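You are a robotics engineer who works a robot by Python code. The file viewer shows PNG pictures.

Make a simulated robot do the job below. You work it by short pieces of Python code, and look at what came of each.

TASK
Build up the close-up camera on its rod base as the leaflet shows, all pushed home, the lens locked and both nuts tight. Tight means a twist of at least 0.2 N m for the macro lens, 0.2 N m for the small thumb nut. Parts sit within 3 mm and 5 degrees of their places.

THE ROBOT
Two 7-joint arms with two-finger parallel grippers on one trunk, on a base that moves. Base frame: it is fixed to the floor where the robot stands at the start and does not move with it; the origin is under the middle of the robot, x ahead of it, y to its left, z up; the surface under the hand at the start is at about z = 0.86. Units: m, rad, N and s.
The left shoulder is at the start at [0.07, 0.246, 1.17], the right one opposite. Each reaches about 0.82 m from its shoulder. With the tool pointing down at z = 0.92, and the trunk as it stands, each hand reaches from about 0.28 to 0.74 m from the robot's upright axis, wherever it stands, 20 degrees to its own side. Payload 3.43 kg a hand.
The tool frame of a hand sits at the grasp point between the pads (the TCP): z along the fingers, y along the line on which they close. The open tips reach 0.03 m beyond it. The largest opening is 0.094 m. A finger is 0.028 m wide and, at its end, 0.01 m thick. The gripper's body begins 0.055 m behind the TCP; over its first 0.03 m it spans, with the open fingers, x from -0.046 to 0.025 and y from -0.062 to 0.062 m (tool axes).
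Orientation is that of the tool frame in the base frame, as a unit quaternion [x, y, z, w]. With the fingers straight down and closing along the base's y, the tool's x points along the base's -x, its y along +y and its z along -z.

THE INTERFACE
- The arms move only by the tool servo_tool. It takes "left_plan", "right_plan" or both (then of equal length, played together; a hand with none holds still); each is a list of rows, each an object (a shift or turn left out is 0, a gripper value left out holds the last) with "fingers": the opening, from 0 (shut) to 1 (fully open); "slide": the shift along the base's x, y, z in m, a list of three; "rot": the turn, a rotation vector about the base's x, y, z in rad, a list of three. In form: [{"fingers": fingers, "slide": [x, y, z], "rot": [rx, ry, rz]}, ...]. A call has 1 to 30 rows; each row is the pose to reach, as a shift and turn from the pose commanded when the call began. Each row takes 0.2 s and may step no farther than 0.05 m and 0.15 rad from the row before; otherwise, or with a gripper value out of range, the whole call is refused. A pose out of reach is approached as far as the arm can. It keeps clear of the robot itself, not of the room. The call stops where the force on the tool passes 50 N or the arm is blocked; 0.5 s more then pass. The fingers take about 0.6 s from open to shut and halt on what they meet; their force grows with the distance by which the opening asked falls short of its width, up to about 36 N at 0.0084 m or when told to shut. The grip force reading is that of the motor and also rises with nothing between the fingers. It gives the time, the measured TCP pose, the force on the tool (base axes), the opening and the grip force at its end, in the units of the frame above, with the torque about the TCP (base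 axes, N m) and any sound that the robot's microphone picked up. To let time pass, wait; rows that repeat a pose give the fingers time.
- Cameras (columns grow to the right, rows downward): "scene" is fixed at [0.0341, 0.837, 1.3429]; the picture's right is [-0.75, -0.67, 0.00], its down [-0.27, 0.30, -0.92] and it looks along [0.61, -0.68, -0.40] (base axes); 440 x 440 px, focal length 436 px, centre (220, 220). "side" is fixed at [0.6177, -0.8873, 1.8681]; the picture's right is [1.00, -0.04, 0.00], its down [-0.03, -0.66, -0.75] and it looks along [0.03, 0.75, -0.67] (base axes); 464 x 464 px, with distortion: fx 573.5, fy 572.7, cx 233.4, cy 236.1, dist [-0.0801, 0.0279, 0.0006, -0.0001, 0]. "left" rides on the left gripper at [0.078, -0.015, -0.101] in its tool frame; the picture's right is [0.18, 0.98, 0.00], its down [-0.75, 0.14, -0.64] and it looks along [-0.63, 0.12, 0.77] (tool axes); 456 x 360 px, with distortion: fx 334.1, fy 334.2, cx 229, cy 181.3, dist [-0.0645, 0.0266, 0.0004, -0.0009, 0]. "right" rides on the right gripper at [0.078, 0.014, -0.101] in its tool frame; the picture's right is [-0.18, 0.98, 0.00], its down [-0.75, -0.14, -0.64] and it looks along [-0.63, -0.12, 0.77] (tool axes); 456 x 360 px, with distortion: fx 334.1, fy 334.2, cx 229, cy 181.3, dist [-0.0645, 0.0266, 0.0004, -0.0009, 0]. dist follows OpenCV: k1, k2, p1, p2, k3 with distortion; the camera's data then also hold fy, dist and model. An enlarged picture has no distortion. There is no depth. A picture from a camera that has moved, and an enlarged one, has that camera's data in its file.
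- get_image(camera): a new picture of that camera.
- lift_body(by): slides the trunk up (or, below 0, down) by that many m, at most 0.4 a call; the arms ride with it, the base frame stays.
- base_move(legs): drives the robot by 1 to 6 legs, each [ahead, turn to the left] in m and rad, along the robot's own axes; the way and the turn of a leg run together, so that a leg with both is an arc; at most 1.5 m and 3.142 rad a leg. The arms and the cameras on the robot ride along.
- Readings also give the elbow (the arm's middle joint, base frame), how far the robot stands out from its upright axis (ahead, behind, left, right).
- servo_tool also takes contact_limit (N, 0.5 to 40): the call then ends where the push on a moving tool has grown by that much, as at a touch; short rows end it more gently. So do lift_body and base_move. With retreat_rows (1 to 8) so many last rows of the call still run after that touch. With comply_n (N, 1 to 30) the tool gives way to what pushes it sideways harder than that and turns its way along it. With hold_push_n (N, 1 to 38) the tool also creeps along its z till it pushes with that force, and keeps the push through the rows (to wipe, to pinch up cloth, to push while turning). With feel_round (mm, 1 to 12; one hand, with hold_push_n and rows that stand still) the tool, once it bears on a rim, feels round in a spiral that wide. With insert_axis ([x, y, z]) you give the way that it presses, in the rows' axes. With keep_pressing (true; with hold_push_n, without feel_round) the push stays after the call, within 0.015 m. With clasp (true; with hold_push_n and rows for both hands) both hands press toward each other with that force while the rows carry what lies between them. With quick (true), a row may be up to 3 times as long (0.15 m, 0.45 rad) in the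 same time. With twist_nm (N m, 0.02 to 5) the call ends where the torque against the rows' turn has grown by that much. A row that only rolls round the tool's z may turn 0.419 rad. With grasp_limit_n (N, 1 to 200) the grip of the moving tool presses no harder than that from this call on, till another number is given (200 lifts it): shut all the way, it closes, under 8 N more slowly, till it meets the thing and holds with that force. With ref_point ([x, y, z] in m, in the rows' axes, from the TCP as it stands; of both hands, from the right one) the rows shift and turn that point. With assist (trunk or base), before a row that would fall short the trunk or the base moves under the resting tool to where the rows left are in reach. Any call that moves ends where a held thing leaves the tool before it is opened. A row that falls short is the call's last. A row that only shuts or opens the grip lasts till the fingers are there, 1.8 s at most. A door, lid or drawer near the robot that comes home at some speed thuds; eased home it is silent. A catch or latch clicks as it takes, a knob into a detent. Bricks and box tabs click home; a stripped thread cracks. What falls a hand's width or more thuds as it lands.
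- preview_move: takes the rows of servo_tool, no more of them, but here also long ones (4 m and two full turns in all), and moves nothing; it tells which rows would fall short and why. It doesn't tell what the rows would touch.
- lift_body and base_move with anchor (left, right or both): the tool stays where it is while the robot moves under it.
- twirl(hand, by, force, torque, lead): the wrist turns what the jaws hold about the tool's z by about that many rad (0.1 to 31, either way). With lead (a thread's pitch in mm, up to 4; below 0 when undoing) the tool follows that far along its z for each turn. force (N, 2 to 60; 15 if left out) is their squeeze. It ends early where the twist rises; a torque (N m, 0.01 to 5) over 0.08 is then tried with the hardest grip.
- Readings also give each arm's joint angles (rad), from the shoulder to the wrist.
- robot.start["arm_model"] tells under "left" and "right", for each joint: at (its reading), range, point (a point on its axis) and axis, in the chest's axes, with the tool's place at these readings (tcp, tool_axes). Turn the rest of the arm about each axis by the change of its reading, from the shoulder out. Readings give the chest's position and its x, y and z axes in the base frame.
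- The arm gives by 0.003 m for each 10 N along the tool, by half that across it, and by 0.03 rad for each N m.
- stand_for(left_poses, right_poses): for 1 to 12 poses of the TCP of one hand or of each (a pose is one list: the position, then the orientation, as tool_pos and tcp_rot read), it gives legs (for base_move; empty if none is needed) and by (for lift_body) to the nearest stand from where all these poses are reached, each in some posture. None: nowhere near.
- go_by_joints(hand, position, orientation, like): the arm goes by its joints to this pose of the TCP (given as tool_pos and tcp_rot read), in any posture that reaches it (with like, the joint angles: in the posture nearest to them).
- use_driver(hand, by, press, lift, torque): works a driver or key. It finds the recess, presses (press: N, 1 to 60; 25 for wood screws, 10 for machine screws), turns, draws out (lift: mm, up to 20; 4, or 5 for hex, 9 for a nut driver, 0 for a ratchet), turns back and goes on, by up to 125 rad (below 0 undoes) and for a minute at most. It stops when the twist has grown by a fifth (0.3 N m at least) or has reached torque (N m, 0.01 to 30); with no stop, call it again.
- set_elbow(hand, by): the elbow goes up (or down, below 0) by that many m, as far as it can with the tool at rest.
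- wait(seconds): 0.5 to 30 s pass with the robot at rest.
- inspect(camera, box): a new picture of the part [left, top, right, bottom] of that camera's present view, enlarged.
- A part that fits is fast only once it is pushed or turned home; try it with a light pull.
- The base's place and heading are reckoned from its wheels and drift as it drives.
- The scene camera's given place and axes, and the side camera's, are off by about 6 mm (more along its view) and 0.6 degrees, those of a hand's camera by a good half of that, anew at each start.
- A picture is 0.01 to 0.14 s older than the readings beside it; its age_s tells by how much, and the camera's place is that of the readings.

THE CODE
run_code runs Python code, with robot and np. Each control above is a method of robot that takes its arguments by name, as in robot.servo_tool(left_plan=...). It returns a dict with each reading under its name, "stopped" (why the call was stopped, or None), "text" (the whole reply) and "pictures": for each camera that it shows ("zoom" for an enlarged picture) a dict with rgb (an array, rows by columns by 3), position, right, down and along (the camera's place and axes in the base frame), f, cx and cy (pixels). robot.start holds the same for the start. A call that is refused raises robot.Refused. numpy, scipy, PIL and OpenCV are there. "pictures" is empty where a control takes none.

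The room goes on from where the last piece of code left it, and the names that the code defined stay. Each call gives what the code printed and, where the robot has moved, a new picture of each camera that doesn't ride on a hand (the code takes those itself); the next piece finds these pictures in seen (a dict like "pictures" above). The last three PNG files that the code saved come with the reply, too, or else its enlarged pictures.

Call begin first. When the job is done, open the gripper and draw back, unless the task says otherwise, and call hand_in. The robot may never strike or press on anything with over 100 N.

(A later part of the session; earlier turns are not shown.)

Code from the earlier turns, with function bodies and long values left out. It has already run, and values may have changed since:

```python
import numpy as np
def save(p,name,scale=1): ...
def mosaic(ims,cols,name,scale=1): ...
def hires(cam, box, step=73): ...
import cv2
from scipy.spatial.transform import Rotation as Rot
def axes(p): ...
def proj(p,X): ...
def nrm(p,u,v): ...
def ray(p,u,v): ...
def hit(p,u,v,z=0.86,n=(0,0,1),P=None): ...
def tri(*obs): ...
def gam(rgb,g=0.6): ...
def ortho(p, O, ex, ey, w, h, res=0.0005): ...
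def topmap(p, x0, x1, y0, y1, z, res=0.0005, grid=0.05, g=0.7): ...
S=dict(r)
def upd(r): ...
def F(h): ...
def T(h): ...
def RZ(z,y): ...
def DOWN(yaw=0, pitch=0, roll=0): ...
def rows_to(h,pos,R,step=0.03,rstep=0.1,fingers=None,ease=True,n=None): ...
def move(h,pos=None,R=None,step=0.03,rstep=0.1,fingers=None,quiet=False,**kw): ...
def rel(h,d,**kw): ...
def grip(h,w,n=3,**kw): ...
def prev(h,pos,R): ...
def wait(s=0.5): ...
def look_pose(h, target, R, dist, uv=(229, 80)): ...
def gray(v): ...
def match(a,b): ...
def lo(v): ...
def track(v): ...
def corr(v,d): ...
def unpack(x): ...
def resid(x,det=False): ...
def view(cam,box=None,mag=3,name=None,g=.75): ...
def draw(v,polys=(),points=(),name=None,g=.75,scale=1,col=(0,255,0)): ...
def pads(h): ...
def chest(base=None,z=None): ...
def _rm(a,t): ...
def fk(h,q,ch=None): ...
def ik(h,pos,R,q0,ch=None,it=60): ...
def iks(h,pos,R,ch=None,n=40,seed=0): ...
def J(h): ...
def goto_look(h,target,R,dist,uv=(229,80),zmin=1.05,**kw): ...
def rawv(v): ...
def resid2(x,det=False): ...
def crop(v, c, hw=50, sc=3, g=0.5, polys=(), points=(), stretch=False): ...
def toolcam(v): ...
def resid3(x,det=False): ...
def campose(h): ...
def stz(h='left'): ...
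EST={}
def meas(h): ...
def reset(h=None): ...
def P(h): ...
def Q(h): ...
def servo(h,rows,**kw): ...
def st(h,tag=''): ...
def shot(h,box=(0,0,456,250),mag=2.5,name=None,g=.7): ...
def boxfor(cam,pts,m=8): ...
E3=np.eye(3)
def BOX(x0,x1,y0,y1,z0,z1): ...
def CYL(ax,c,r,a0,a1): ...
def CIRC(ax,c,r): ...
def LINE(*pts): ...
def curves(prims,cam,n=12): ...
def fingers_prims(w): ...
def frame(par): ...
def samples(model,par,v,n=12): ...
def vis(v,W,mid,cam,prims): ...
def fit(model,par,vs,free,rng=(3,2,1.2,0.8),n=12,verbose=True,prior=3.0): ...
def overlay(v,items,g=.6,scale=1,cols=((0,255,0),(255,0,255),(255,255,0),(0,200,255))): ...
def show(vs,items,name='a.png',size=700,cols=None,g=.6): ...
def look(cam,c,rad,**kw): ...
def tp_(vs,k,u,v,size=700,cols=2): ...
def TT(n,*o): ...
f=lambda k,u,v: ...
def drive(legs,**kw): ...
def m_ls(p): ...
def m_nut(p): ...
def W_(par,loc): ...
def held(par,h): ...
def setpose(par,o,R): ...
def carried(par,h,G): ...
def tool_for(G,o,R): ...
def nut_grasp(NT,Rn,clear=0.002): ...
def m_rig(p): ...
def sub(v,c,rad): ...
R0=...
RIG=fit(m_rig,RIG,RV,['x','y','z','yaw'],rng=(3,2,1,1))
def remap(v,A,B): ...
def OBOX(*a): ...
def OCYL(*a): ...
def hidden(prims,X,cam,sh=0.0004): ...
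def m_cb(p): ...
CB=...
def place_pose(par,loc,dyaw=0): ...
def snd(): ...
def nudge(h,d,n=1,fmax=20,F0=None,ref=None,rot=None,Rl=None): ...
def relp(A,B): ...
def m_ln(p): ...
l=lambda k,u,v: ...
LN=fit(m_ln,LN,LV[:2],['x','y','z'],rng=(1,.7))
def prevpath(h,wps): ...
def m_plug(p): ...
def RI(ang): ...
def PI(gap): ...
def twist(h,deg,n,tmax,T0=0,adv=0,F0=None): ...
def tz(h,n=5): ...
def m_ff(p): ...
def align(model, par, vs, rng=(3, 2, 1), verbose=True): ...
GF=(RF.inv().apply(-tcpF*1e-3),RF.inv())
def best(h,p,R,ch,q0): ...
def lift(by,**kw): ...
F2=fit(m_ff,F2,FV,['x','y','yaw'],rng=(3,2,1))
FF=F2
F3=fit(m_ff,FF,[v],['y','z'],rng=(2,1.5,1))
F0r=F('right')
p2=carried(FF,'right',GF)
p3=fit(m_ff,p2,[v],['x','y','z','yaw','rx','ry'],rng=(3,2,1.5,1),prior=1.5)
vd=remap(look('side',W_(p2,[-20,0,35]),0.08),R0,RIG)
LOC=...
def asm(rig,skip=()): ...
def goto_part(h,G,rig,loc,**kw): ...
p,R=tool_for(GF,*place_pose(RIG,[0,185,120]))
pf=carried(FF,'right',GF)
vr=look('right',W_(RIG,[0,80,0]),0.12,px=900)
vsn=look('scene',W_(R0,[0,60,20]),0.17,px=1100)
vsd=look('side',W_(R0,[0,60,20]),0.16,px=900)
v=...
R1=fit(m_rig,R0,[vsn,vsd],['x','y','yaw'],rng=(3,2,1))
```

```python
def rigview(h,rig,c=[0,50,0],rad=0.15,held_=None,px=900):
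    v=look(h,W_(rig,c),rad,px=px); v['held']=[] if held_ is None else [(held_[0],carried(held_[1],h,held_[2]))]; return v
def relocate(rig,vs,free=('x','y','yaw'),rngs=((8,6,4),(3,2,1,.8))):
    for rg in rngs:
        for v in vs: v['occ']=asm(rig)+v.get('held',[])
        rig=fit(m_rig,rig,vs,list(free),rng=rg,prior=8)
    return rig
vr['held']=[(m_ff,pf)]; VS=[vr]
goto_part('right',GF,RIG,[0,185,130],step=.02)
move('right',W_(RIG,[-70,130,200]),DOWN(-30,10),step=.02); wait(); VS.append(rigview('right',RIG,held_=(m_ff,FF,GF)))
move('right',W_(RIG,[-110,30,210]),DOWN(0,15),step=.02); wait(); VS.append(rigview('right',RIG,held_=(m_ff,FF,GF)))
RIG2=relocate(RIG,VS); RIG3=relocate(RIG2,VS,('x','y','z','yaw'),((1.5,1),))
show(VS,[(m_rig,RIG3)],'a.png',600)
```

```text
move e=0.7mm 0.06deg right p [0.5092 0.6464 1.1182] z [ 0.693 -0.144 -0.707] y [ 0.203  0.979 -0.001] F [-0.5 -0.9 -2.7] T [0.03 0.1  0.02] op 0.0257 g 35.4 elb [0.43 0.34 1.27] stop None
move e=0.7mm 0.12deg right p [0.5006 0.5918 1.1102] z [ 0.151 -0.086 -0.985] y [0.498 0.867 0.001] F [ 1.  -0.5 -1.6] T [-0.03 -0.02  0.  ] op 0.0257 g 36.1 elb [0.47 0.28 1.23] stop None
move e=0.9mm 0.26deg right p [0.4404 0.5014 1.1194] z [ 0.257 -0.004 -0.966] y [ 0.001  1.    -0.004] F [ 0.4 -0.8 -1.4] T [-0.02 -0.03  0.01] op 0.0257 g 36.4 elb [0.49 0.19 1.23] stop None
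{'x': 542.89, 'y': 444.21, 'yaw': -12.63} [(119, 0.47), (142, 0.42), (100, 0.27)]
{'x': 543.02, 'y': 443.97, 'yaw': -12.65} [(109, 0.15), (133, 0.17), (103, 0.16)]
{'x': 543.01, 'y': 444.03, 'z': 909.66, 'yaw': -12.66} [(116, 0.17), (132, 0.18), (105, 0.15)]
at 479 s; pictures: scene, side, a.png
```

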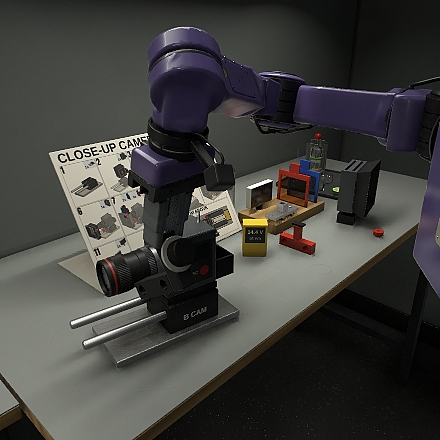

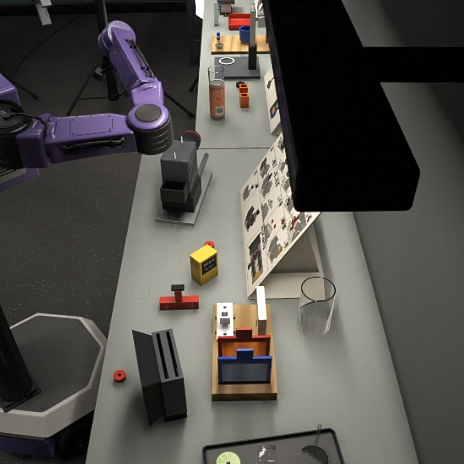

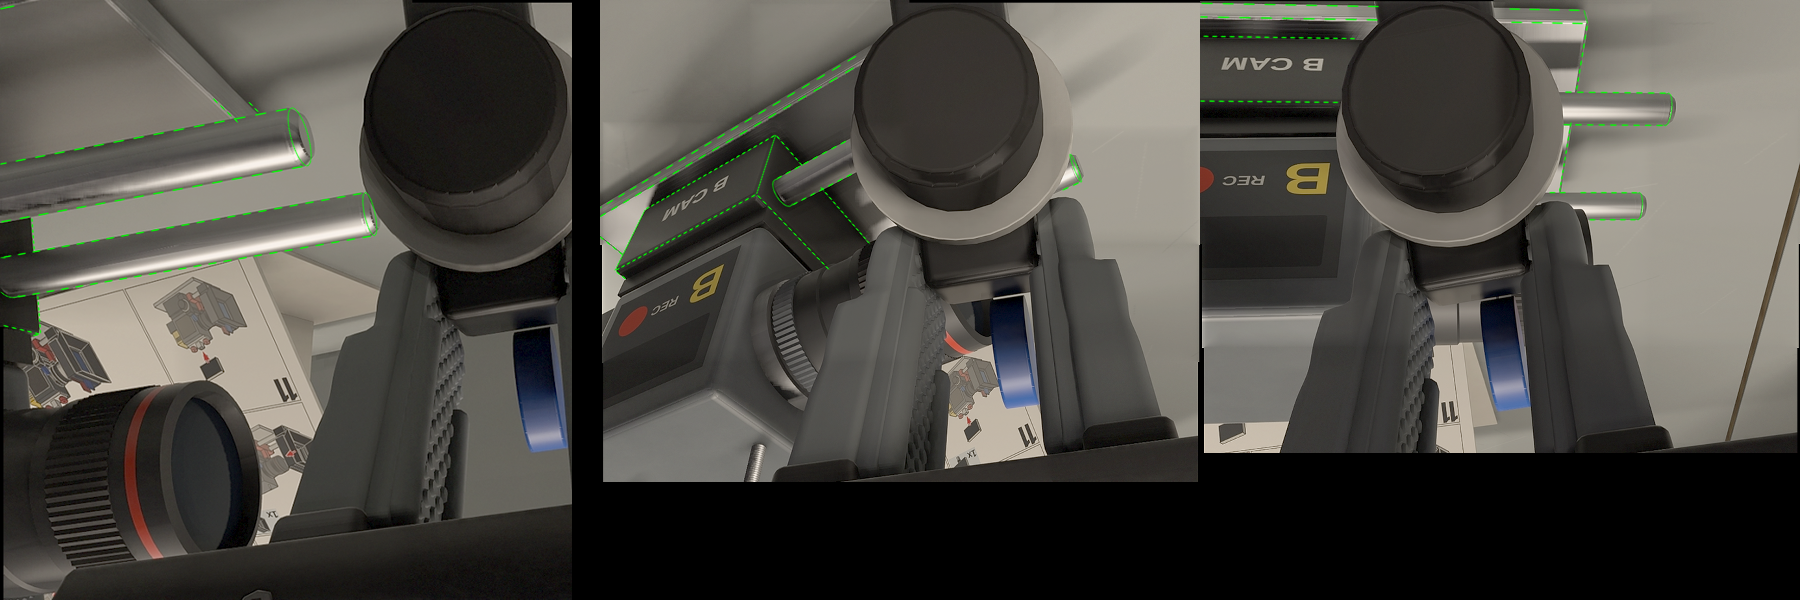

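```python
RIG=RIG3
def sdf(prims,X):
    D=np.full(len(X),9.)
    for p in prims:
        k=p[0][1:] if p[0] in('obox','ocyl') else p[0]
        if k=='box':
            q=np.abs(X-(p[1]+p[2])/2)-(p[2]-p[1])/2; d=np.linalg.norm(np.maximum(q,0),axis=1)+np.minimum(q.max(1),0)
        elif k=='cyl':
            _,ax,c,r,a0,a1=p; q=np.c_[np.linalg.norm((X-c)*(1-E3[ax]),axis=1)-r,np.abs(X[:,ax]-(a0+a1)/2)-(a1-a0)/2]; d=np.linalg.norm(np.maximum(q,0),axis=1)+np.minimum(q.max(1),0)
        else: continue
        D=np.minimum(D,d)
    return D
def surf(prims,step=0.004):
    out=[]
    for p in prims:
        k=p[0][1:] if p[0] in('obox','ocyl') else p[0]
        if k=='box':
            g=[np.linspace(a,b,max(2,int((b-a)/step)+1)) for a,b in zip(p[1],p[2])]; M=np.stack(np.meshgrid(*g,indexing='ij'),-1); m=np.ones(M.shape[:3],bool); m[1:-1,1:-1,1:-1]=False; out.append(M[m])
        elif k=='cyl':
            _,ax,c,r,a0,a1=p; th=np.linspace(0,2*np.pi,max(8,int(2*np.pi*r/step)))[:,None]; ring=np.cos(th)*E3[(ax+1)%3]+np.sin(th)*E3[(ax+2)%3]; c=c*(1-E3[ax])
            out+=[c+r*ring+s*E3[ax] for s in np.linspace(a0,a1,max(2,int((a1-a0)/step)+1))]+[c+r*.5*ring+s*E3[ax] for s in(a0,a1)]
        elif k=='line':
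            out+=[A+np.linspace(0,1,25)[:,None]*(B-A) for A,B in zip(p[1][:-1],p[1][1:])]
    return np.concatenate(out)
def hand_parts(h,w):
    w=w*500; s=-15 if h=='left' else 14
    return {'fing':surf([BOX(-14,14,w,w+10,5,30),BOX(-14,14,-w-10,-w,5,30),BOX(-15,15,w-2,w+16,-55,8),BOX(-15,15,-w-16,-w+2,-55,8)],.003),
      'palm':surf([BOX(-25,25,-64,64,-125,-55),BOX(-46,-25,-24,24,-105,-55)],.005),'wrist':surf([CYL(2,[0,0,0],48,-240,-125)],.008),
      'cam':surf([BOX(62,104,s-20,s+20,-128,-86),BOX(30,80,-15+s/2,15+s/2,-140,-115)],.006)}
OBST={}   # loose things: name -> (model, par)
def clear(h,wps,w=None,hold=None,skip=(),n=12,start=True):
    w=S[h+'_opening'] if w is None else w; parts=hand_parts(h,w)
    if hold is not None: m,par,G=hold; parts['held']=G[0]+G[1].apply(surf(m(par)))
    obs={k:(m,setpose(p,W_(RIG,t),frame(RIG)[1]*r)) for k,(m,p,t,r) in LOC.items()}; obs['rig']=(m_rig,RIG); obs.update(OBST)
    obs={k:(m(p),)+frame(p) for k,(m,p) in obs.items() if k not in skip}
    wps=([(P(h),Q(h))] if start else [])+[(np.array(p,float),R) for p,R in wps]; best={}
    if len(wps)==1: wps=wps*2
    for (pa,Ra),(pb,Rb_) in zip(wps[:-1],wps[1:]):
        rv=(Rb_*Ra.inv()).as_rotvec()
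        for t in np.linspace(0,1,n):
            R=Rot.from_rotvec(rv*t)*Ra; p=pa+(pb-pa)*t
            for a,X in parts.items():
                Xw=p+R.apply(X); best[a,'table']=min(best.get((a,'table'),9),np.where(Xw[:,0]>0.37,Xw[:,2]-0.86,9).min())
                for k,(pr,o,Ro) in obs.items(): best[a,k]=min(best.get((a,k),9),sdf(pr,Ro.inv().apply(Xw-o)).min())
    print('clear:',[(a+'/'+k,round(float(d)*1e3,1)) for (a,k),d in sorted(best.items(),key=lambda t:t[1])[:6]]); return min(best.values())
pA=tool_for(GF,*place_pose(RIG,[-30,185,110])); pB=tool_for(GF,*place_pose(RIG,[0,170,0]))
p0=(W_(RIG,[-130,150,230]),Q('right'))
d=clear('right',[p0,pA,(pB[0]+[0,0,0.1],pB[1]),pB],hold=(m_ff,FF,GF))
clear('right',[pB,tool_for(GF,*place_pose(RIG,[0,13,0]))],hold=(m_ff,FF,GF),start=False)
if d>0.008:
    move('right',*p0,step=.02); move('right',*pA,step=.02); wait()
    pf=carried(FF,'right',GF); VV=[remap(look(c,W_(pf,[-15,0,30]),0.085),R0,RIG) for c in('scene','side')]
    p3=fit(m_ff,pf,VV[1:],['x','z','yaw','ry'],rng=(3,2,1.5,1),prior=2); print(relp(pf,p3)); show(VV,[(m_ff,pf)],'a.png',700,g=.45)
```

```text
clear: [('held/ln', 16.9), ('held/rig', 19.5), ('held/cb', 28.9), ('held/table', 37.2), ('fing/rig', 50.8), ('fing/ln', 58.8)]
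clear: [('held/rig', -5.8), ('held/ln', 4.1), ('held/cb', 4.4), ('fing/cb', 5.0), ('fing/ln', 15.5), ('fing/rig', 33.9)]
move e=0.4mm 0.12deg right p [0.4493 0.6188 1.1399] z [ 0.257 -0.006 -0.967] y [ 0.001  1.    -0.006] F [ 0.7 -0.6 -2.9] T [-0.02  0.    0.01] op 0.0257 g 36.0 elb [0.46 0.3  1.25] stop None
move e=0.5mm 0.17deg right p [0.4838 0.6466 1.0985] z [ 0.688 -0.155 -0.709] y [0.221 0.975 0.001] F [-0.5 -0.4 -2.4] T [ 0.01  0.08 -0.03] op 0.0257 g 35.4 elb [0.42 0.35 1.26] stop None
{'x': 554.02, 'z': 1016.2, 'yaw': -14.03, 'ry': 1.6} [(349, 0.11)]
(array([-0.33, -0.08, -3.17]), array([ 0.02,  1.47, -1.29]))
at 484 s; pictures: scene, side, a.png
```

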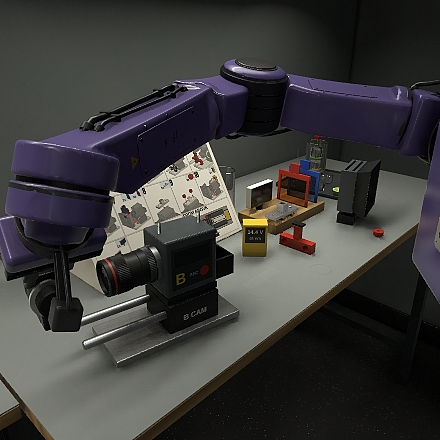

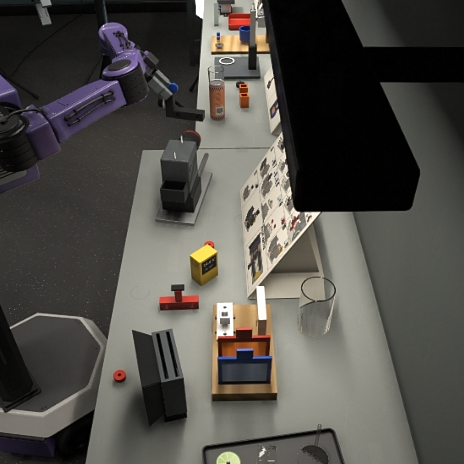

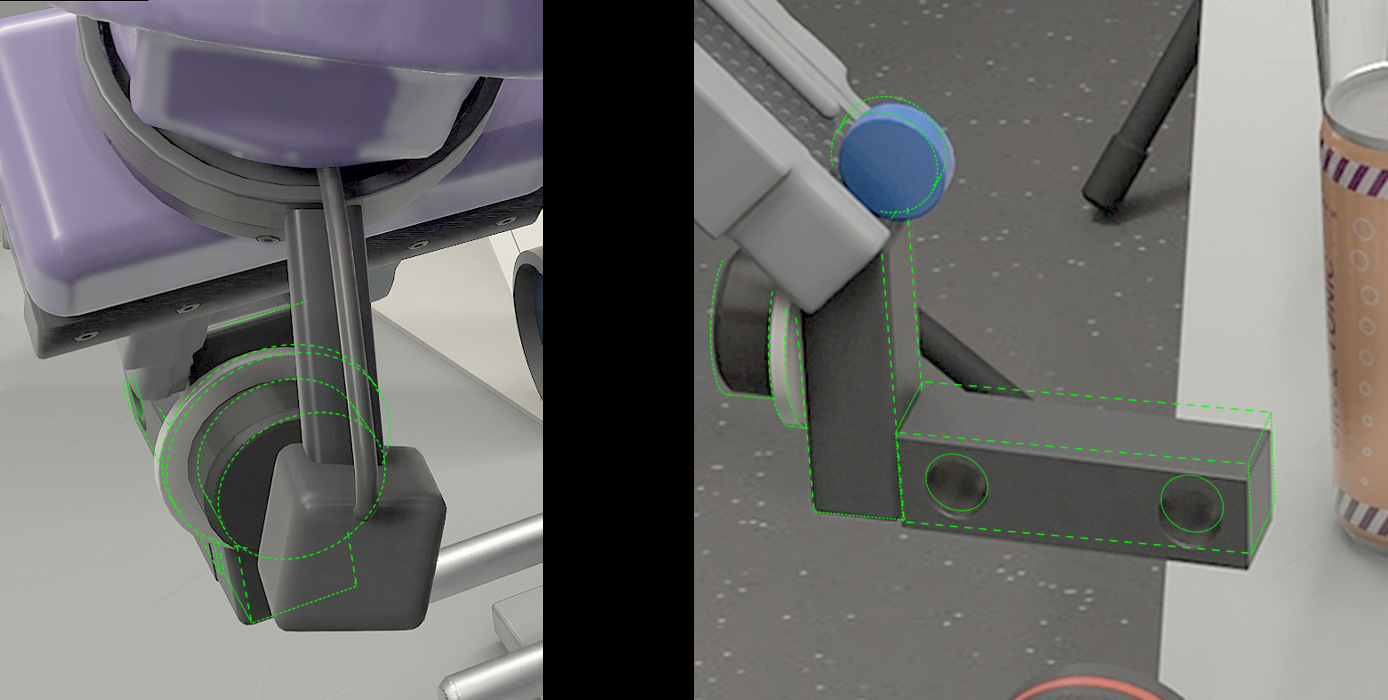

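```python
pC=(np.array([0.45,0.60,1.15]),DOWN(30,45))
clear('right',[pC],hold=(m_ff,FF,GF)); move('right',*pC,step=.02); wait()
def inhand(h,m,par,G,c,rad,cams=('scene','side'),name='a.png',vh=True,it=2):
    pf=carried(par,h,G); p=pf
    VV=[remap(look(cm,W_(pf,c),rad),R0,RIG) for cm in cams]; vhand=look(h,W_(pf,c),rad*.8)
    for k in range(it):
        VA=align(m,p,VV,rng=(3,2,1) if k==0 else (2,1))
        p=fit(m,p,VA+([vhand] if vh else []),['x','y','z','yaw','rx','ry'],rng=(2,1.5,1,.7),prior=2)
    VA=align(m,p,VV,rng=(2,1))
    print('rel',relp(pf,p)); show(VA+[vhand],[(m,p)],name,600,g=.45); return p,VV,vhand
def m_ff(p): return [BOX(-p['L'],p['L'],-p['t'],p['t'],-p['hb'],p['ht'])]+[CIRC(1,[sx*30,sy*p['t'],0],p['r']) for sx in(-1,1) for sy in(-1,1)]+[
   OBOX(-p['u1'],-p['L'],-p['ut'],p['ut'],-p['hb'],p['uh']),CYL(1,[-p['gx'],0,p['gz']],p['gr'],p['g0'],p['g1']),CYL(0,[0,0,p['kz']],p['wr'],-p['w1'],-p['u1']),CYL(0,[0,0,p['kz']],p['kr'],-p['k1']+1.5,-p['w1'])]
FF.update(gz=78.9,kz=32.4)
p3,VV,vh=inhand('right',m_ff,FF,GF,[-20,0,30],0.085)
```

```text
clear: [('held/ln', 82.7), ('held/rig', 96.2), ('fing/ln', 113.4), ('held/cb', 144.8), ('held/table', 146.8), ('fing/cb', 156.7)]
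move e=0.6mm 0.13deg right p [0.4504 0.5999 1.1496] z [ 0.612  0.355 -0.707] y [-0.5    0.866  0.002] F [-0.4  0.3 -1.2] T [-0.01  0.05 -0.01] op 0.0257 g 36.3 elb [0.49 0.23 1.26] stop None
view off [ 4.17 -1.04 -4.48]; view off [ 1.56 -0.2  -2.46]; 
{'x': 513.82, 'y': 636.2, 'z': 1070.12, 'yaw': 29.47, 'rx': 0.61, 'ry': 0.89} [(322, 0.14), (214, 0.22), (194, 0.18)]
view off [ 3.89 -0.85 -4.19]; view off [ 0.16 -0.28 -2.42]; 
{'x': 513.89, 'y': 636.1, 'z': 1069.94, 'yaw': 29.4, 'rx': 0.61, 'ry': 1.01} [(321, 0.12), (216, 0.11), (196, 0.17)]
view off [ 3.34 -0.57 -3.8 ]; view off [ 0.09 -0.17 -2.28]; 
rel (array([ 0.53, -0.54, -0.67]), array([ 0.49,  1.01, -0.58]))
at 487 s; pictures: scene, side, a.png
```

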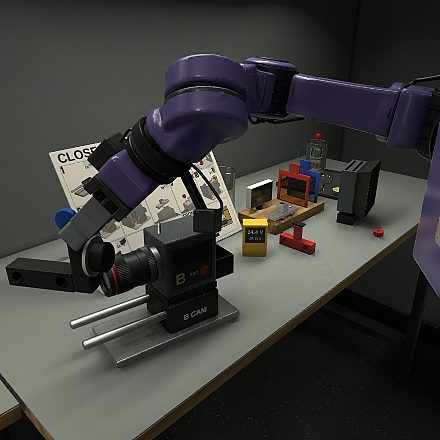

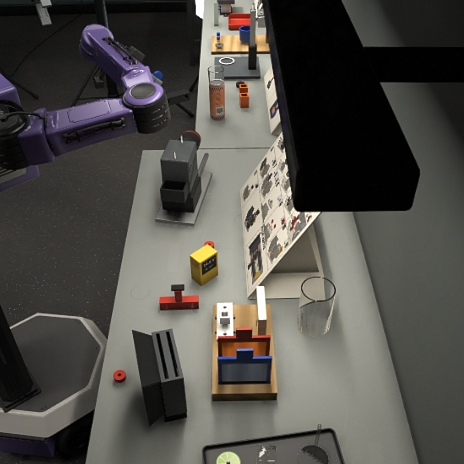

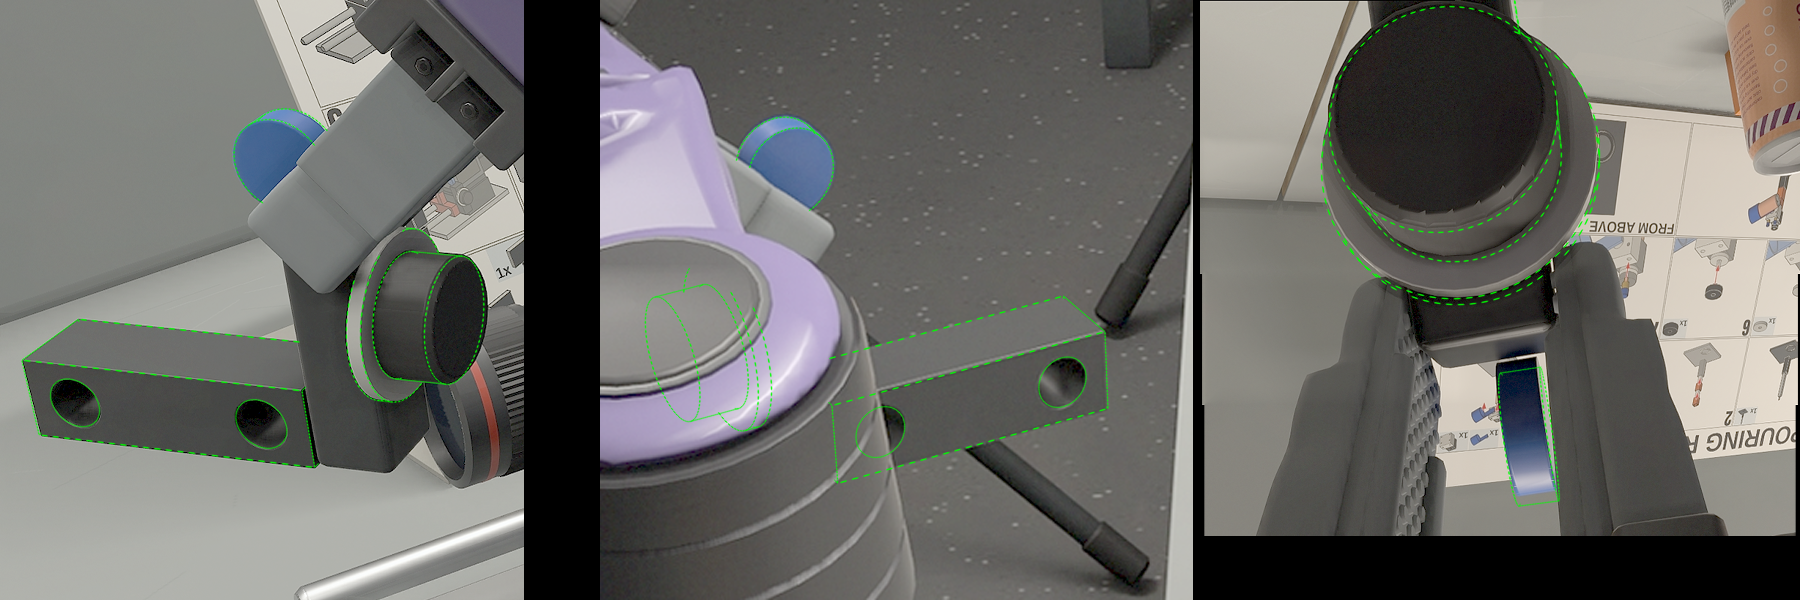

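```python
def toolview(v,size=500,c=(0,0,0.02),rad=0.055):
    # resample a hand view into a fixed virtual camera of the tool frame
    h=v['cam']; f=1400; I,Jj=np.meshgrid(np.arange(size)+.5,np.arange(int(size*1.6))+.5)
    x=(I-size/2)/f+0.0; y=(Jj-size*1.6/2)/f-0.2
    uv=np.stack([x*v['f']+v['cx']-.5,y*v['f']+v['cy']-.5],-1).astype(np.float32)
    return gam(cv2.remap(v['rgb'],uv[...,0],uv[...,1],cv2.INTER_CUBIC),.45)
wait(5); vh2=look('right',W_(p3,[-20,0,30]),0.07)
ims=[toolview(t,340) for t in (v,vr,VS[2],vh,vh2)]
for im in ims:
    for yy in range(0,im.shape[0],50): im[yy,::4]=(255,0,0)
mosaic(ims,5,'a.png')
```

```text
at 492 s; pictures: scene, side, a.png
```

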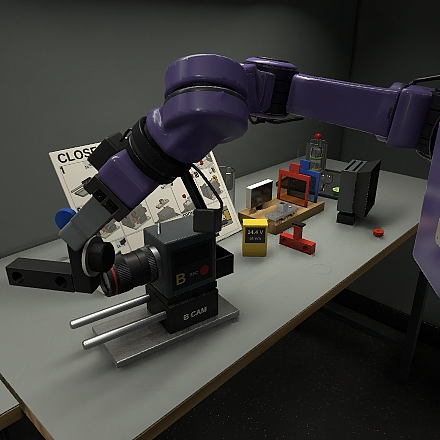

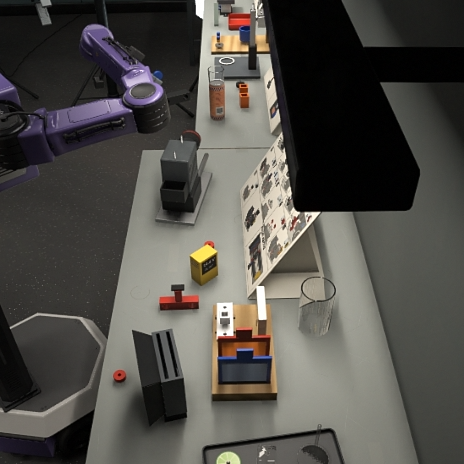

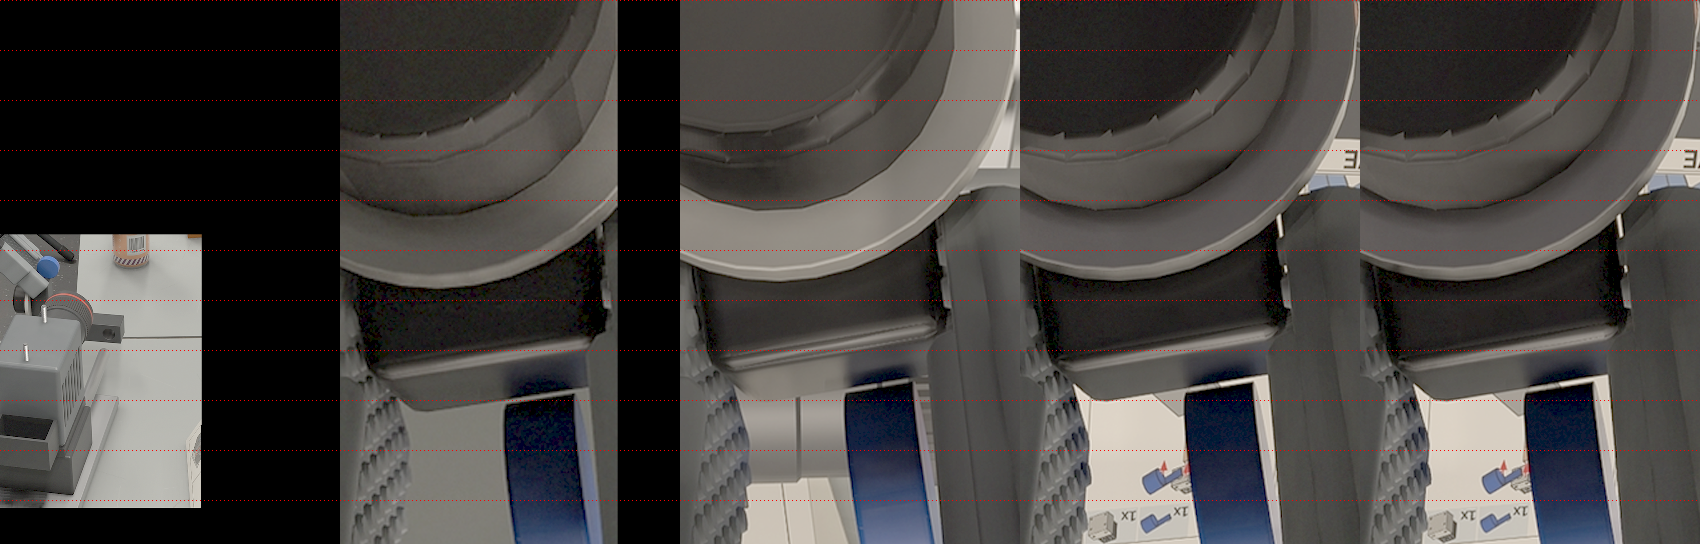

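```python
wp=[(t['tp'],t['tq']) for t in VS[1:]]
clear('right',wp,hold=(m_ff,FF,GF),start=False,n=40)
clear('right',[tool_for(GF,*place_pose(RIG,[0,185,130])),wp[0]],hold=(m_ff,FF,GF),start=False,n=20)
vsn=look('scene',W_(R0,[0,10,50]),0.15,px=1000); vsd=look('side',W_(R0,[0,10,50]),0.15,px=900)
for t in (vsn,vsd): t['hands']=[]; t['occ']=asm(R0)
R1=fit(m_rig,R0,[vsn,vsd],['x','y','yaw'],rng=(2,1)); print(relp(R0,R1))
A=asm(R0)
for t in (vsn,vsd): t['occ']=A[1:]
c1=fit(m_cb,A[0][1],[vsn,vsd],['x','y','z','yaw','rx','ry'],rng=(2,1)); print(relp(A[0][1],c1))
for t in (vsn,vsd): t['occ']=A[:1]
show([vsn,vsd],[A[0],A[1]],'a.png',800)
```

```text
clear: [('held/ln', -2.5), ('held/cb', 28.9), ('held/rig', 51.1), ('fing/cb', 72.3), ('fing/ln', 81.6), ('held/table', 108.0)]
clear: [('held/ln', 16.6), ('held/rig', 51.1), ('fing/ln', 81.6), ('held/cb', 95.5), ('held/table', 108.0), ('fing/cb', 116.4)]
{'x': 538.16, 'y': 441.21, 'yaw': -12.59} [(290, 0.17), (147, 0.25)]
(array([ 0.02, -0.05,  0.  ]), array([ 0.  ,  0.  , -0.04]))
{'x': 537.02, 'y': 441.94, 'z': 931.13, 'yaw': -11.54, 'rx': 0.12, 'ry': 0.02} [(331, 0.13), (430, 0.14)]
(array([-1.86, -0.44,  0.6 ]), array([0.12, 0.02, 1.02]))
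at 492 s; pictures: a.png
```

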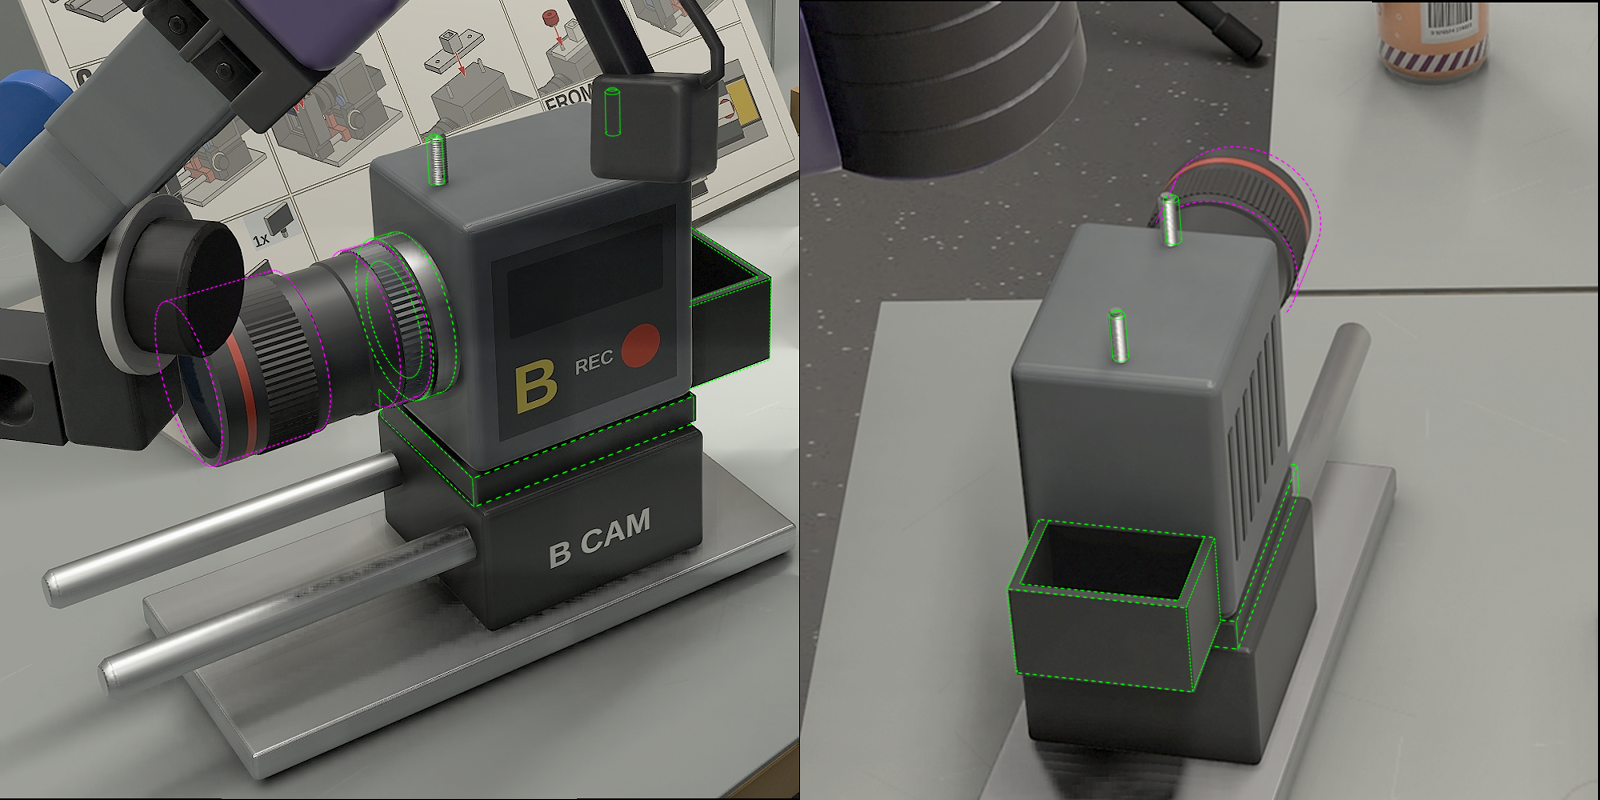

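```python
def m_cam(p):  # body with lens on
    pr=m_cb(dict(CB)); z=CB['mz']; y0=CB['ml']
    return [q for i,q in enumerate(pr) if i!=3]+[CYL(1,[0,0,z],29.7,y0+2,y0+12.3),OCYL(1,[0,0,z],27,y0,y0+40),CYL(1,[0,0,z],29.7,y0+44,y0+66),CYL(1,[0,0,z],28.8,y0+66,y0+p['ll'])]
CAMp=setpose({'ll':78.0},*place_pose(RIG,[0,0.5,19.7]))
for nm,t in (('before',VS[1]),('after',VS[2]),('vr',vr)):
    t['occ']=asm(RIG)+t['held']; r1=fit(m_rig,RIG,[t],['x','y'],rng=(2,1),verbose=False)
    t['occ']=t['held']; c1=fit(m_cam,CAMp,[t],['x','y','yaw'],rng=(3,2,1),verbose=False); print(nm,relp(r1,c1))
C0=setpose({'ll':78.0},*place_pose(R0,[0,0.5,19.7]))
for t in (vsn,vsd): t['occ']=[]
c1=fit(m_cam,C0,[vsn,vsd],['x','y','z','yaw','ll'],rng=(3,2,1)); print(relp(R0,c1))
c2=fit(m_cam,C0,[vsd],['x','y','yaw'],rng=(3,2,1)); vsd['occ']=asm(R0); r2=fit(m_rig,R0,[vsd],['x','y'],rng=(2,1)); print('side only',relp(r2,c2)); vsd['occ']=[]
show([vsn,vsd],[(m_cam,c1)],'a.png',700)
```

```text
before (array([ 1.11,  0.27, 19.7 ]), array([ 0. ,  0. , -0.3]))
after (array([ 0.66,  1.21, 19.7 ]), array([0. , 0. , 2.2]))
vr (array([-0.74,  2.51, 19.7 ]), array([ 0. ,  0. , -0.2]))
{'x': 537.22, 'y': 441.66, 'z': 930.91, 'yaw': -11.64, 'll': 78.76} [(462, 0.13), (513, 0.14)]
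(array([-1.  ,  0.18, 20.07]), array([0.  , 0.  , 0.92]))
{'x': 537.24, 'y': 442.17, 'yaw': -11.71} [(513, 0.14)]
{'x': 537.89, 'y': 441.01} [(146, 0.13)]
side only (array([-0.89,  1.  , 19.7 ]), array([0.  , 0.  , 0.85]))
at 492 s; pictures: a.png
```

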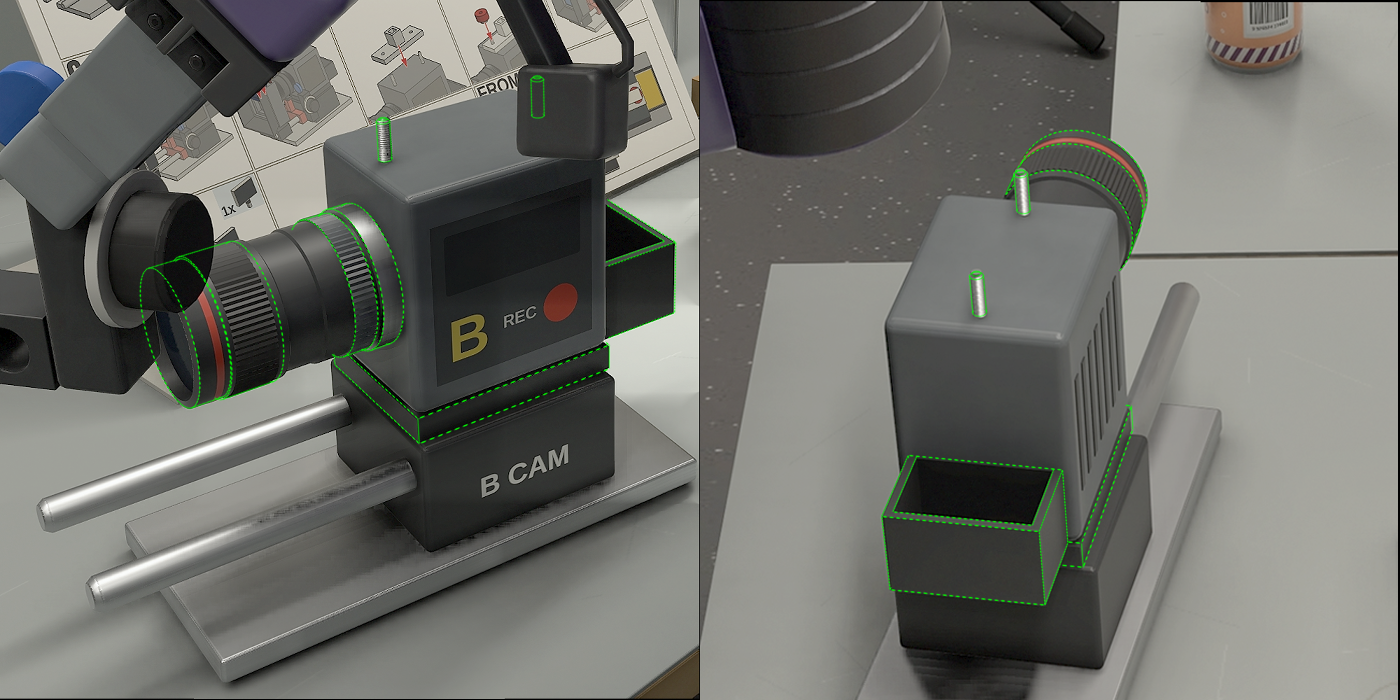

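```python
LOC['cb']=(m_cb,CB,np.array([-1.0,0.5,19.9]),Rot.from_euler('z',0.9,degrees=True))
LOC['ln']=(m_ln,LN,np.array([-2.4,88.6,84.5]),Rot.from_euler('z',0.9,degrees=True)*Rot.from_euler('x',90,degrees=True))
def m_ff(p): return [BOX(-p['L'],p['L'],-p['t'],p['t'],-p['hb'],p['ht'])]+[CIRC(1,[sx*30,sy*p['t'],0],p['r']) for sx in(-1,1) for sy in(-1,1)]+[
   OBOX(-p['u1'],-p['L'],-p['ut'],p['ut'],-p['hb'],p['uh']),CYL(1,[-p['gx'],0,p['gz']],p['gr'],p['g0'],p['g1']),CYL(0,[0,0,p['kz']],p['wr'],-p['w1'],-p['u1']),OCYL(0,[0,0,p['kz']],p['kr'],-p['k1']+1.5,-p['w1'])]
pf=carried(FF,'right',GF); p=dict(p3); p['z']-=1.5
for k in range(3):
    VA=align(m_ff,p,VV[:1],rng=(3,2,1))
    p=fit(m_ff,p,VA+[vh],['x','y','z','yaw','rx','ry','gz','kz'],rng=(2,1.5,1,.7),prior=1.5)
print(relp(pf,p)); show(VA+[vh],[(m_ff,p)],'a.png',600,g=.45)
GF2=held(p,'right'); FF.update(gz=p['gz'],kz=p['kz'])
```

```text
view off [ 3.6  -0.67 -2.46]; 
{'x': 514.33, 'y': 635.84, 'z': 1068.16, 'yaw': 29.35, 'rx': 0.41, 'ry': 0.97, 'gz': 78.92, 'kz': 32.72} [(248, 0.1), (150, 0.12)]
view off [ 2.5  -0.19 -1.83]; 
{'x': 514.44, 'y': 635.75, 'z': 1068.07, 'yaw': 29.24, 'rx': 0.39, 'ry': 1.01, 'gz': 78.86, 'kz': 32.72} [(248, 0.09), (150, 0.1)]
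view off [ 1.77  0.11 -1.41]; 
{'x': 514.53, 'y': 635.69, 'z': 1068.02, 'yaw': 29.18, 'rx': 0.37, 'ry': 1.05, 'gz': 78.8, 'kz': 32.71} [(248, 0.09), (150, 0.1)]
(array([ 0.88, -1.22, -2.59]), array([ 0.25,  1.05, -0.8 ]))
at 492 s; pictures: a.png
```

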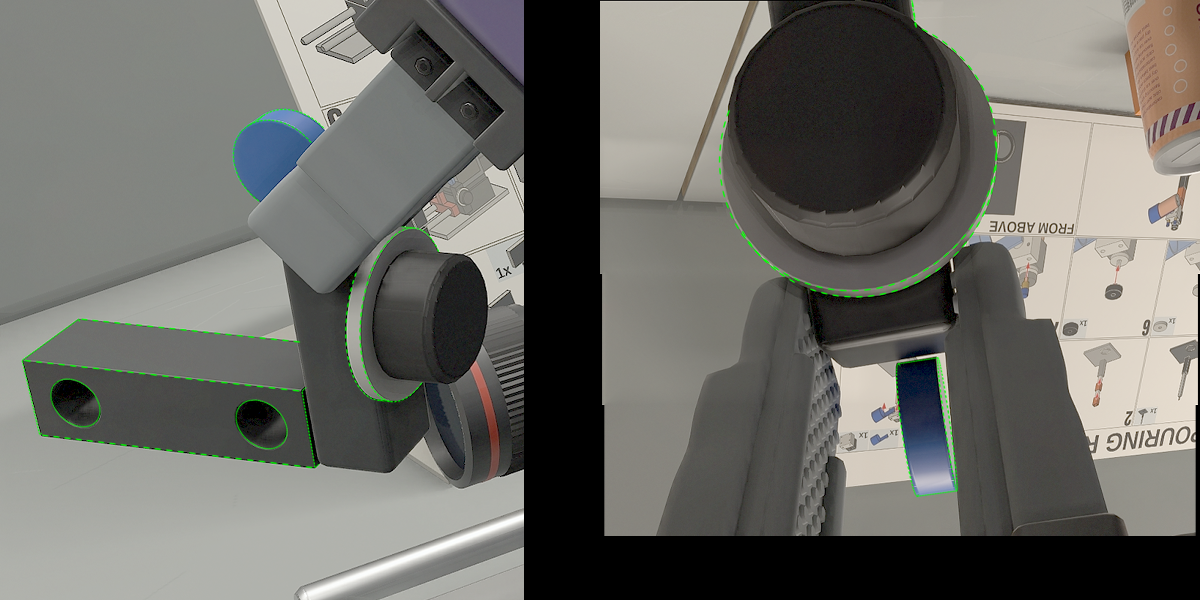

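```python
o,R=frame(pf); pp_=setpose(FF,o+R.apply([0.0006,-0.0006,-0.0026]),R*Rot.from_rotvec(np.radians([0.2,1.05,-0.3]))); GF2=held(pp_,'right')
def partpose(G,loc,drot=(0,0,0)):
    o,R=place_pose(RIG,loc); return tool_for(G,o,R*Rot.from_rotvec(np.radians(drot)))
wps=[partpose(GF2,[-30,190,120]),partpose(GF2,[0,180,60]),partpose(GF2,[0,165,0])]
if clear('right',wps,hold=(m_ff,FF,GF2))>0.008:
    for w in wps: move('right',*w,step=.015,quiet=True)
wait(); st('right')
def relcheck(m,par,cams,c,rad,free=('x','z'),occ=True,name='a.png'):
    # par: predicted pose of the held part; fit rig and part in each view, print the part's pose in the rig frame
    ims=[]
    for cm in cams:
        v=look(cm,W_(RIG,c),rad,px=900)
        if cm in('scene','side'): v=remap(v,R0,RIG)
        v['occ']=asm(RIG)+[(m,par)]; r1=fit(m_rig,RIG,[v],['x','y','z'],rng=(3,2,1),prior=1.,verbose=False); ov=v['occ']
        w=dict(v); w['position']=v['position']-(frame(r1)[0]-frame(RIG)[0]); im=overlay(w,[(m_rig,RIG)],.45)
        w['occ']=asm(RIG)+[(m_rig,RIG)]; p1=fit(m,par,[w],['x','y','z'],rng=(3,2,1),prior=1.,verbose=False)
        d=frame(RIG)[1].inv().apply(frame(p1)[0]-frame(par)[0])*1e3; ax=frame(RIG)[1].inv().apply(W_(RIG,c)-w['position']); ax/=np.linalg.norm(ax)
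        print(cm,'rig off',relp(RIG,r1)[0],'part off',d.round(2),'across view',(d-ax*(d@ax)).round(2),'view dir',ax.round(2))
        w2=dict(w); w2['rgb']=im; ims.append(overlay(w2,[(m,par)],1,cols=((255,0,255),)*4))
    mosaic([cv2.resize(i,None,fx=750/max(i.shape),fy=750/max(i.shape)) for i in ims],len(ims),name)
relcheck(m_ff,carried(FF,'right',GF2),['side','right'],[0,130,20],0.1)
```

```text
clear: [('held/rig', 14.5), ('held/table', 37.2), ('fing/rig', 52.2), ('fing/ln', 55.2), ('held/ln', 67.0), ('palm/ln', 79.1)]
 right p [0.5068 0.6217 0.9905] z [ 0.704 -0.157 -0.693] y [ 0.213  0.977 -0.005] F [ 0.02 -0.04 -2.35] T [0.02 0.07 0.  ] op 0.0257 g 36.0 elb [0.44 0.33 1.2 ] stop None
side rig off [-0.32 -0.34 -0.24] part off [-0.16 -0.33 -0.28] across view [-0.18 -0.27 -0.33] view dir [-0.22  0.81 -0.54]
right rig off [ 0.47 -0.64  0.17] part off [ 0.67  0.4  -0.35] across view [ 0.08  0.55 -0.14] view dir [ 0.92 -0.22 -0.33]
at 499 s; pictures: scene, side, a.png
```

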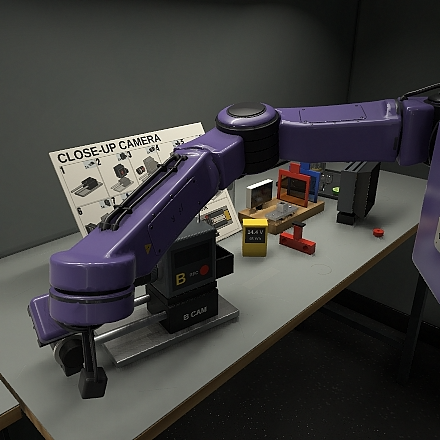

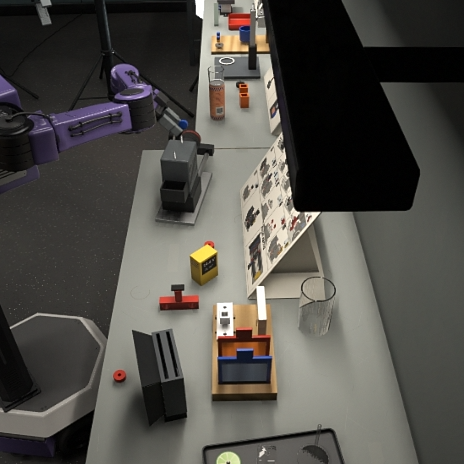

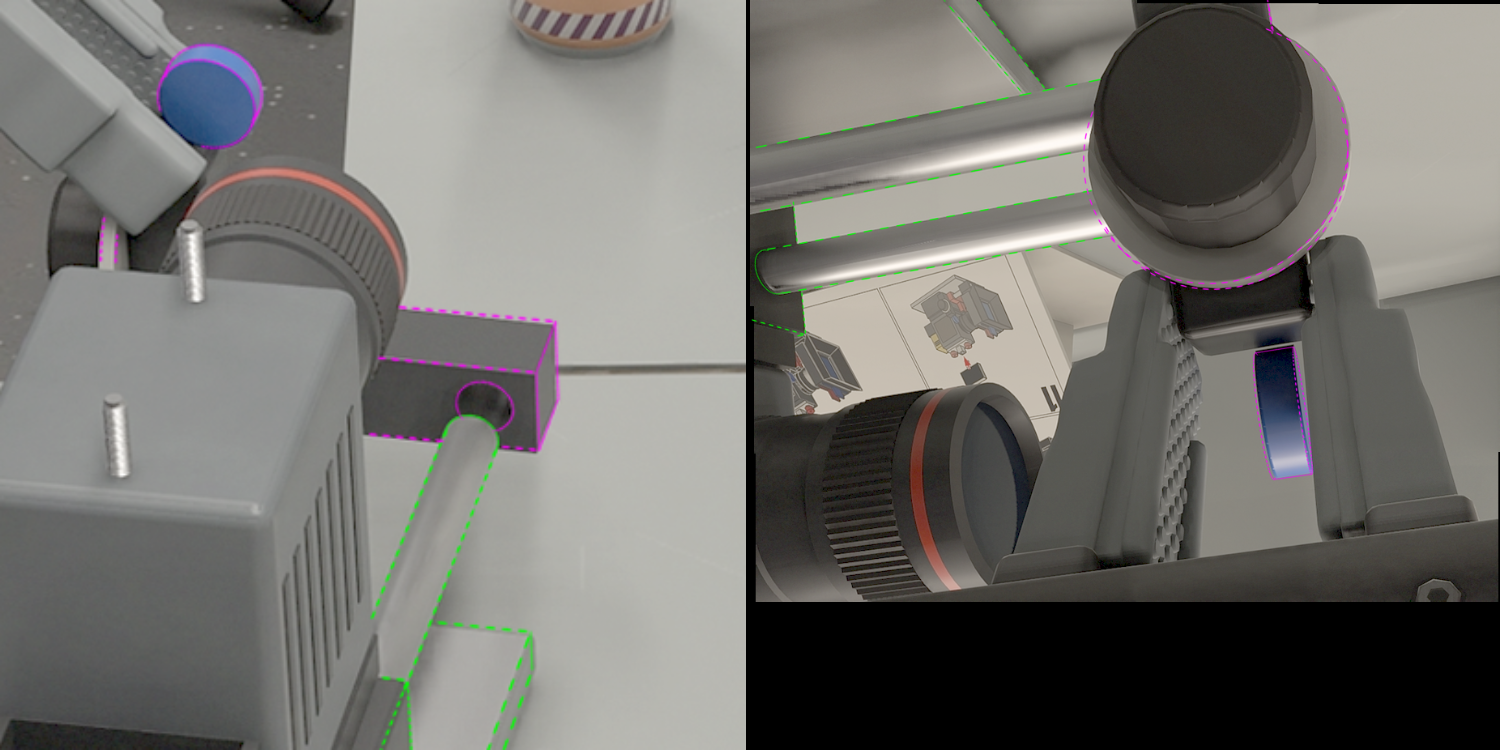

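```python
def feed(h,u,dist,step,fmax,F0,ref,Rl,gain=0.0001,dead=0.8,flat=9,every=1,T0=None):
    u=np.array(u,float); n=int(round(dist/step)); corr_=np.zeros(3); res_='done'
    for i in range(n):
        d=u*step+corr_; row={'slide':list(map(float,d))}; pre=list(EST[h])
        k=max(1,int(np.ceil(step/0.003))); rows=[{'slide':list(map(float,d*(j+1)/k))} for j in range(k)]+[row,row]
        r=upd(robot.servo_tool(**{h+'_plan':rows})); mp,mq=meas(h)
        EST[h]=[mp,mq,1.] if r['stopped'] else [pre[0]+d,pre[1],pre[2]]
        f=F(h)-F0; fa=-f@u; fl=f+fa*u; nl=np.linalg.norm(fl)
        corr_=fl/nl*(nl-dead)*gain if nl>dead else np.zeros(3)
        stop=r['stopped'] or fa>fmax or nl>flat
        if i%every==0 or stop or i==n-1 or snd(): print('cmd',(Rl.inv().apply(P(h)-ref)*1e3).round(1),'meas',(Rl.inv().apply(mp-ref)*1e3).round(1),'F',Rl.inv().apply(f).round(1),'T',Rl.inv().apply(T(h)-(0 if T0 is None else T0)).round(2),snd() or '')
        if stop: return 'stop'
    return res_
def base_ft(h,n=3):
    a=[];b=[]
    for i in range(n): wait(.5); a.append(F(h)); b.append(T(h))
    return np.mean(a,0),np.mean(b,0)
Rr=frame(RIG)[1]; av=Rr.apply([0,1,0]); ref=partpose(GF2,[0,0,0])[0]
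move('right',*partpose(GF2,[0.1,157,0.3]),step=.003); F0,T0=base_ft('right')
feed('right',-av,0.012,0.001,4,F0,ref,Rr,T0=T0)
```

```text
move e=0.3mm 0.08deg right p [0.5051 0.6141 0.9902] z [ 0.704 -0.157 -0.693] y [ 0.213  0.977 -0.004] F [ 0.5  0.4 -2.8] T [0.04 0.13 0.03] op 0.0257 g 36.2 elb [0.44 0.32 1.2 ] stop None
cmd [  0.3 156.1   0.2] meas [  0.6 155.9   0. ] F [-0.3  0.2 -0.3] T [-0.02 -0.01 -0.04] 
cmd [  0.3 155.1   0.2] meas [  0.3 155.5   0.1] F [-0.5  0.2 -0.1] T [0.02 0.   0.01] 
cmd [  0.3 154.1   0.2] meas [ -0.1 153.2   0.2] F [ 0.3  0.  -0.5] T [ 0.02 -0.03  0.02] 
cmd [  0.3 153.1   0.2] meas [  0.2 153.    0.2] F [ 0.  -0.3  0.6] T [-0.02  0.01  0.  ] 
cmd [  0.3 152.1   0.2] meas [ -0.1 151.5  -0.2] F [-0.3  0.1 -0.4] T [-0.01 -0.02  0.02] 
cmd [  0.3 151.1   0.2] meas [  0.2 151.   -0.3] F [ 0.1  0.2 -0.4] T [0.01 0.   0.  ] 
cmd [  0.3 150.1   0.2] meas [  0.5 149.5   0.2] F [-0.4  0.  -0.2] T [-0.02 -0.03  0.  ] 
cmd [  0.3 149.1   0.2] meas [ -0.8 149.8  -0.4] F [-0.2  0.1 -0.1] T [ 0.02 -0.01  0.01] 
cmd [  0.3 148.1   0.2] meas [  1.3 147.9  -0.1] F [ 0.   0.3 -0.7] T [-0.03 -0.03  0.02] 
cmd [  0.3 147.1   0.2] meas [  1.  147.5   0. ] F [-0.1  0.1  0.2] T [0.01 0.01 0.03] 
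cmd [  0.3 146.1   0.2] meas [  0.1 145.3   0.1] F [0.3 1.  0.1] T [-0.   -0.05  0.02] 
cmd [  0.3 145.1   0.2] meas [  0.8 145.1   0.3] F [ 0.1  0.4 -0.6] T [0.04 0.03 0.01]
at 510 s; pictures: scene, side
```

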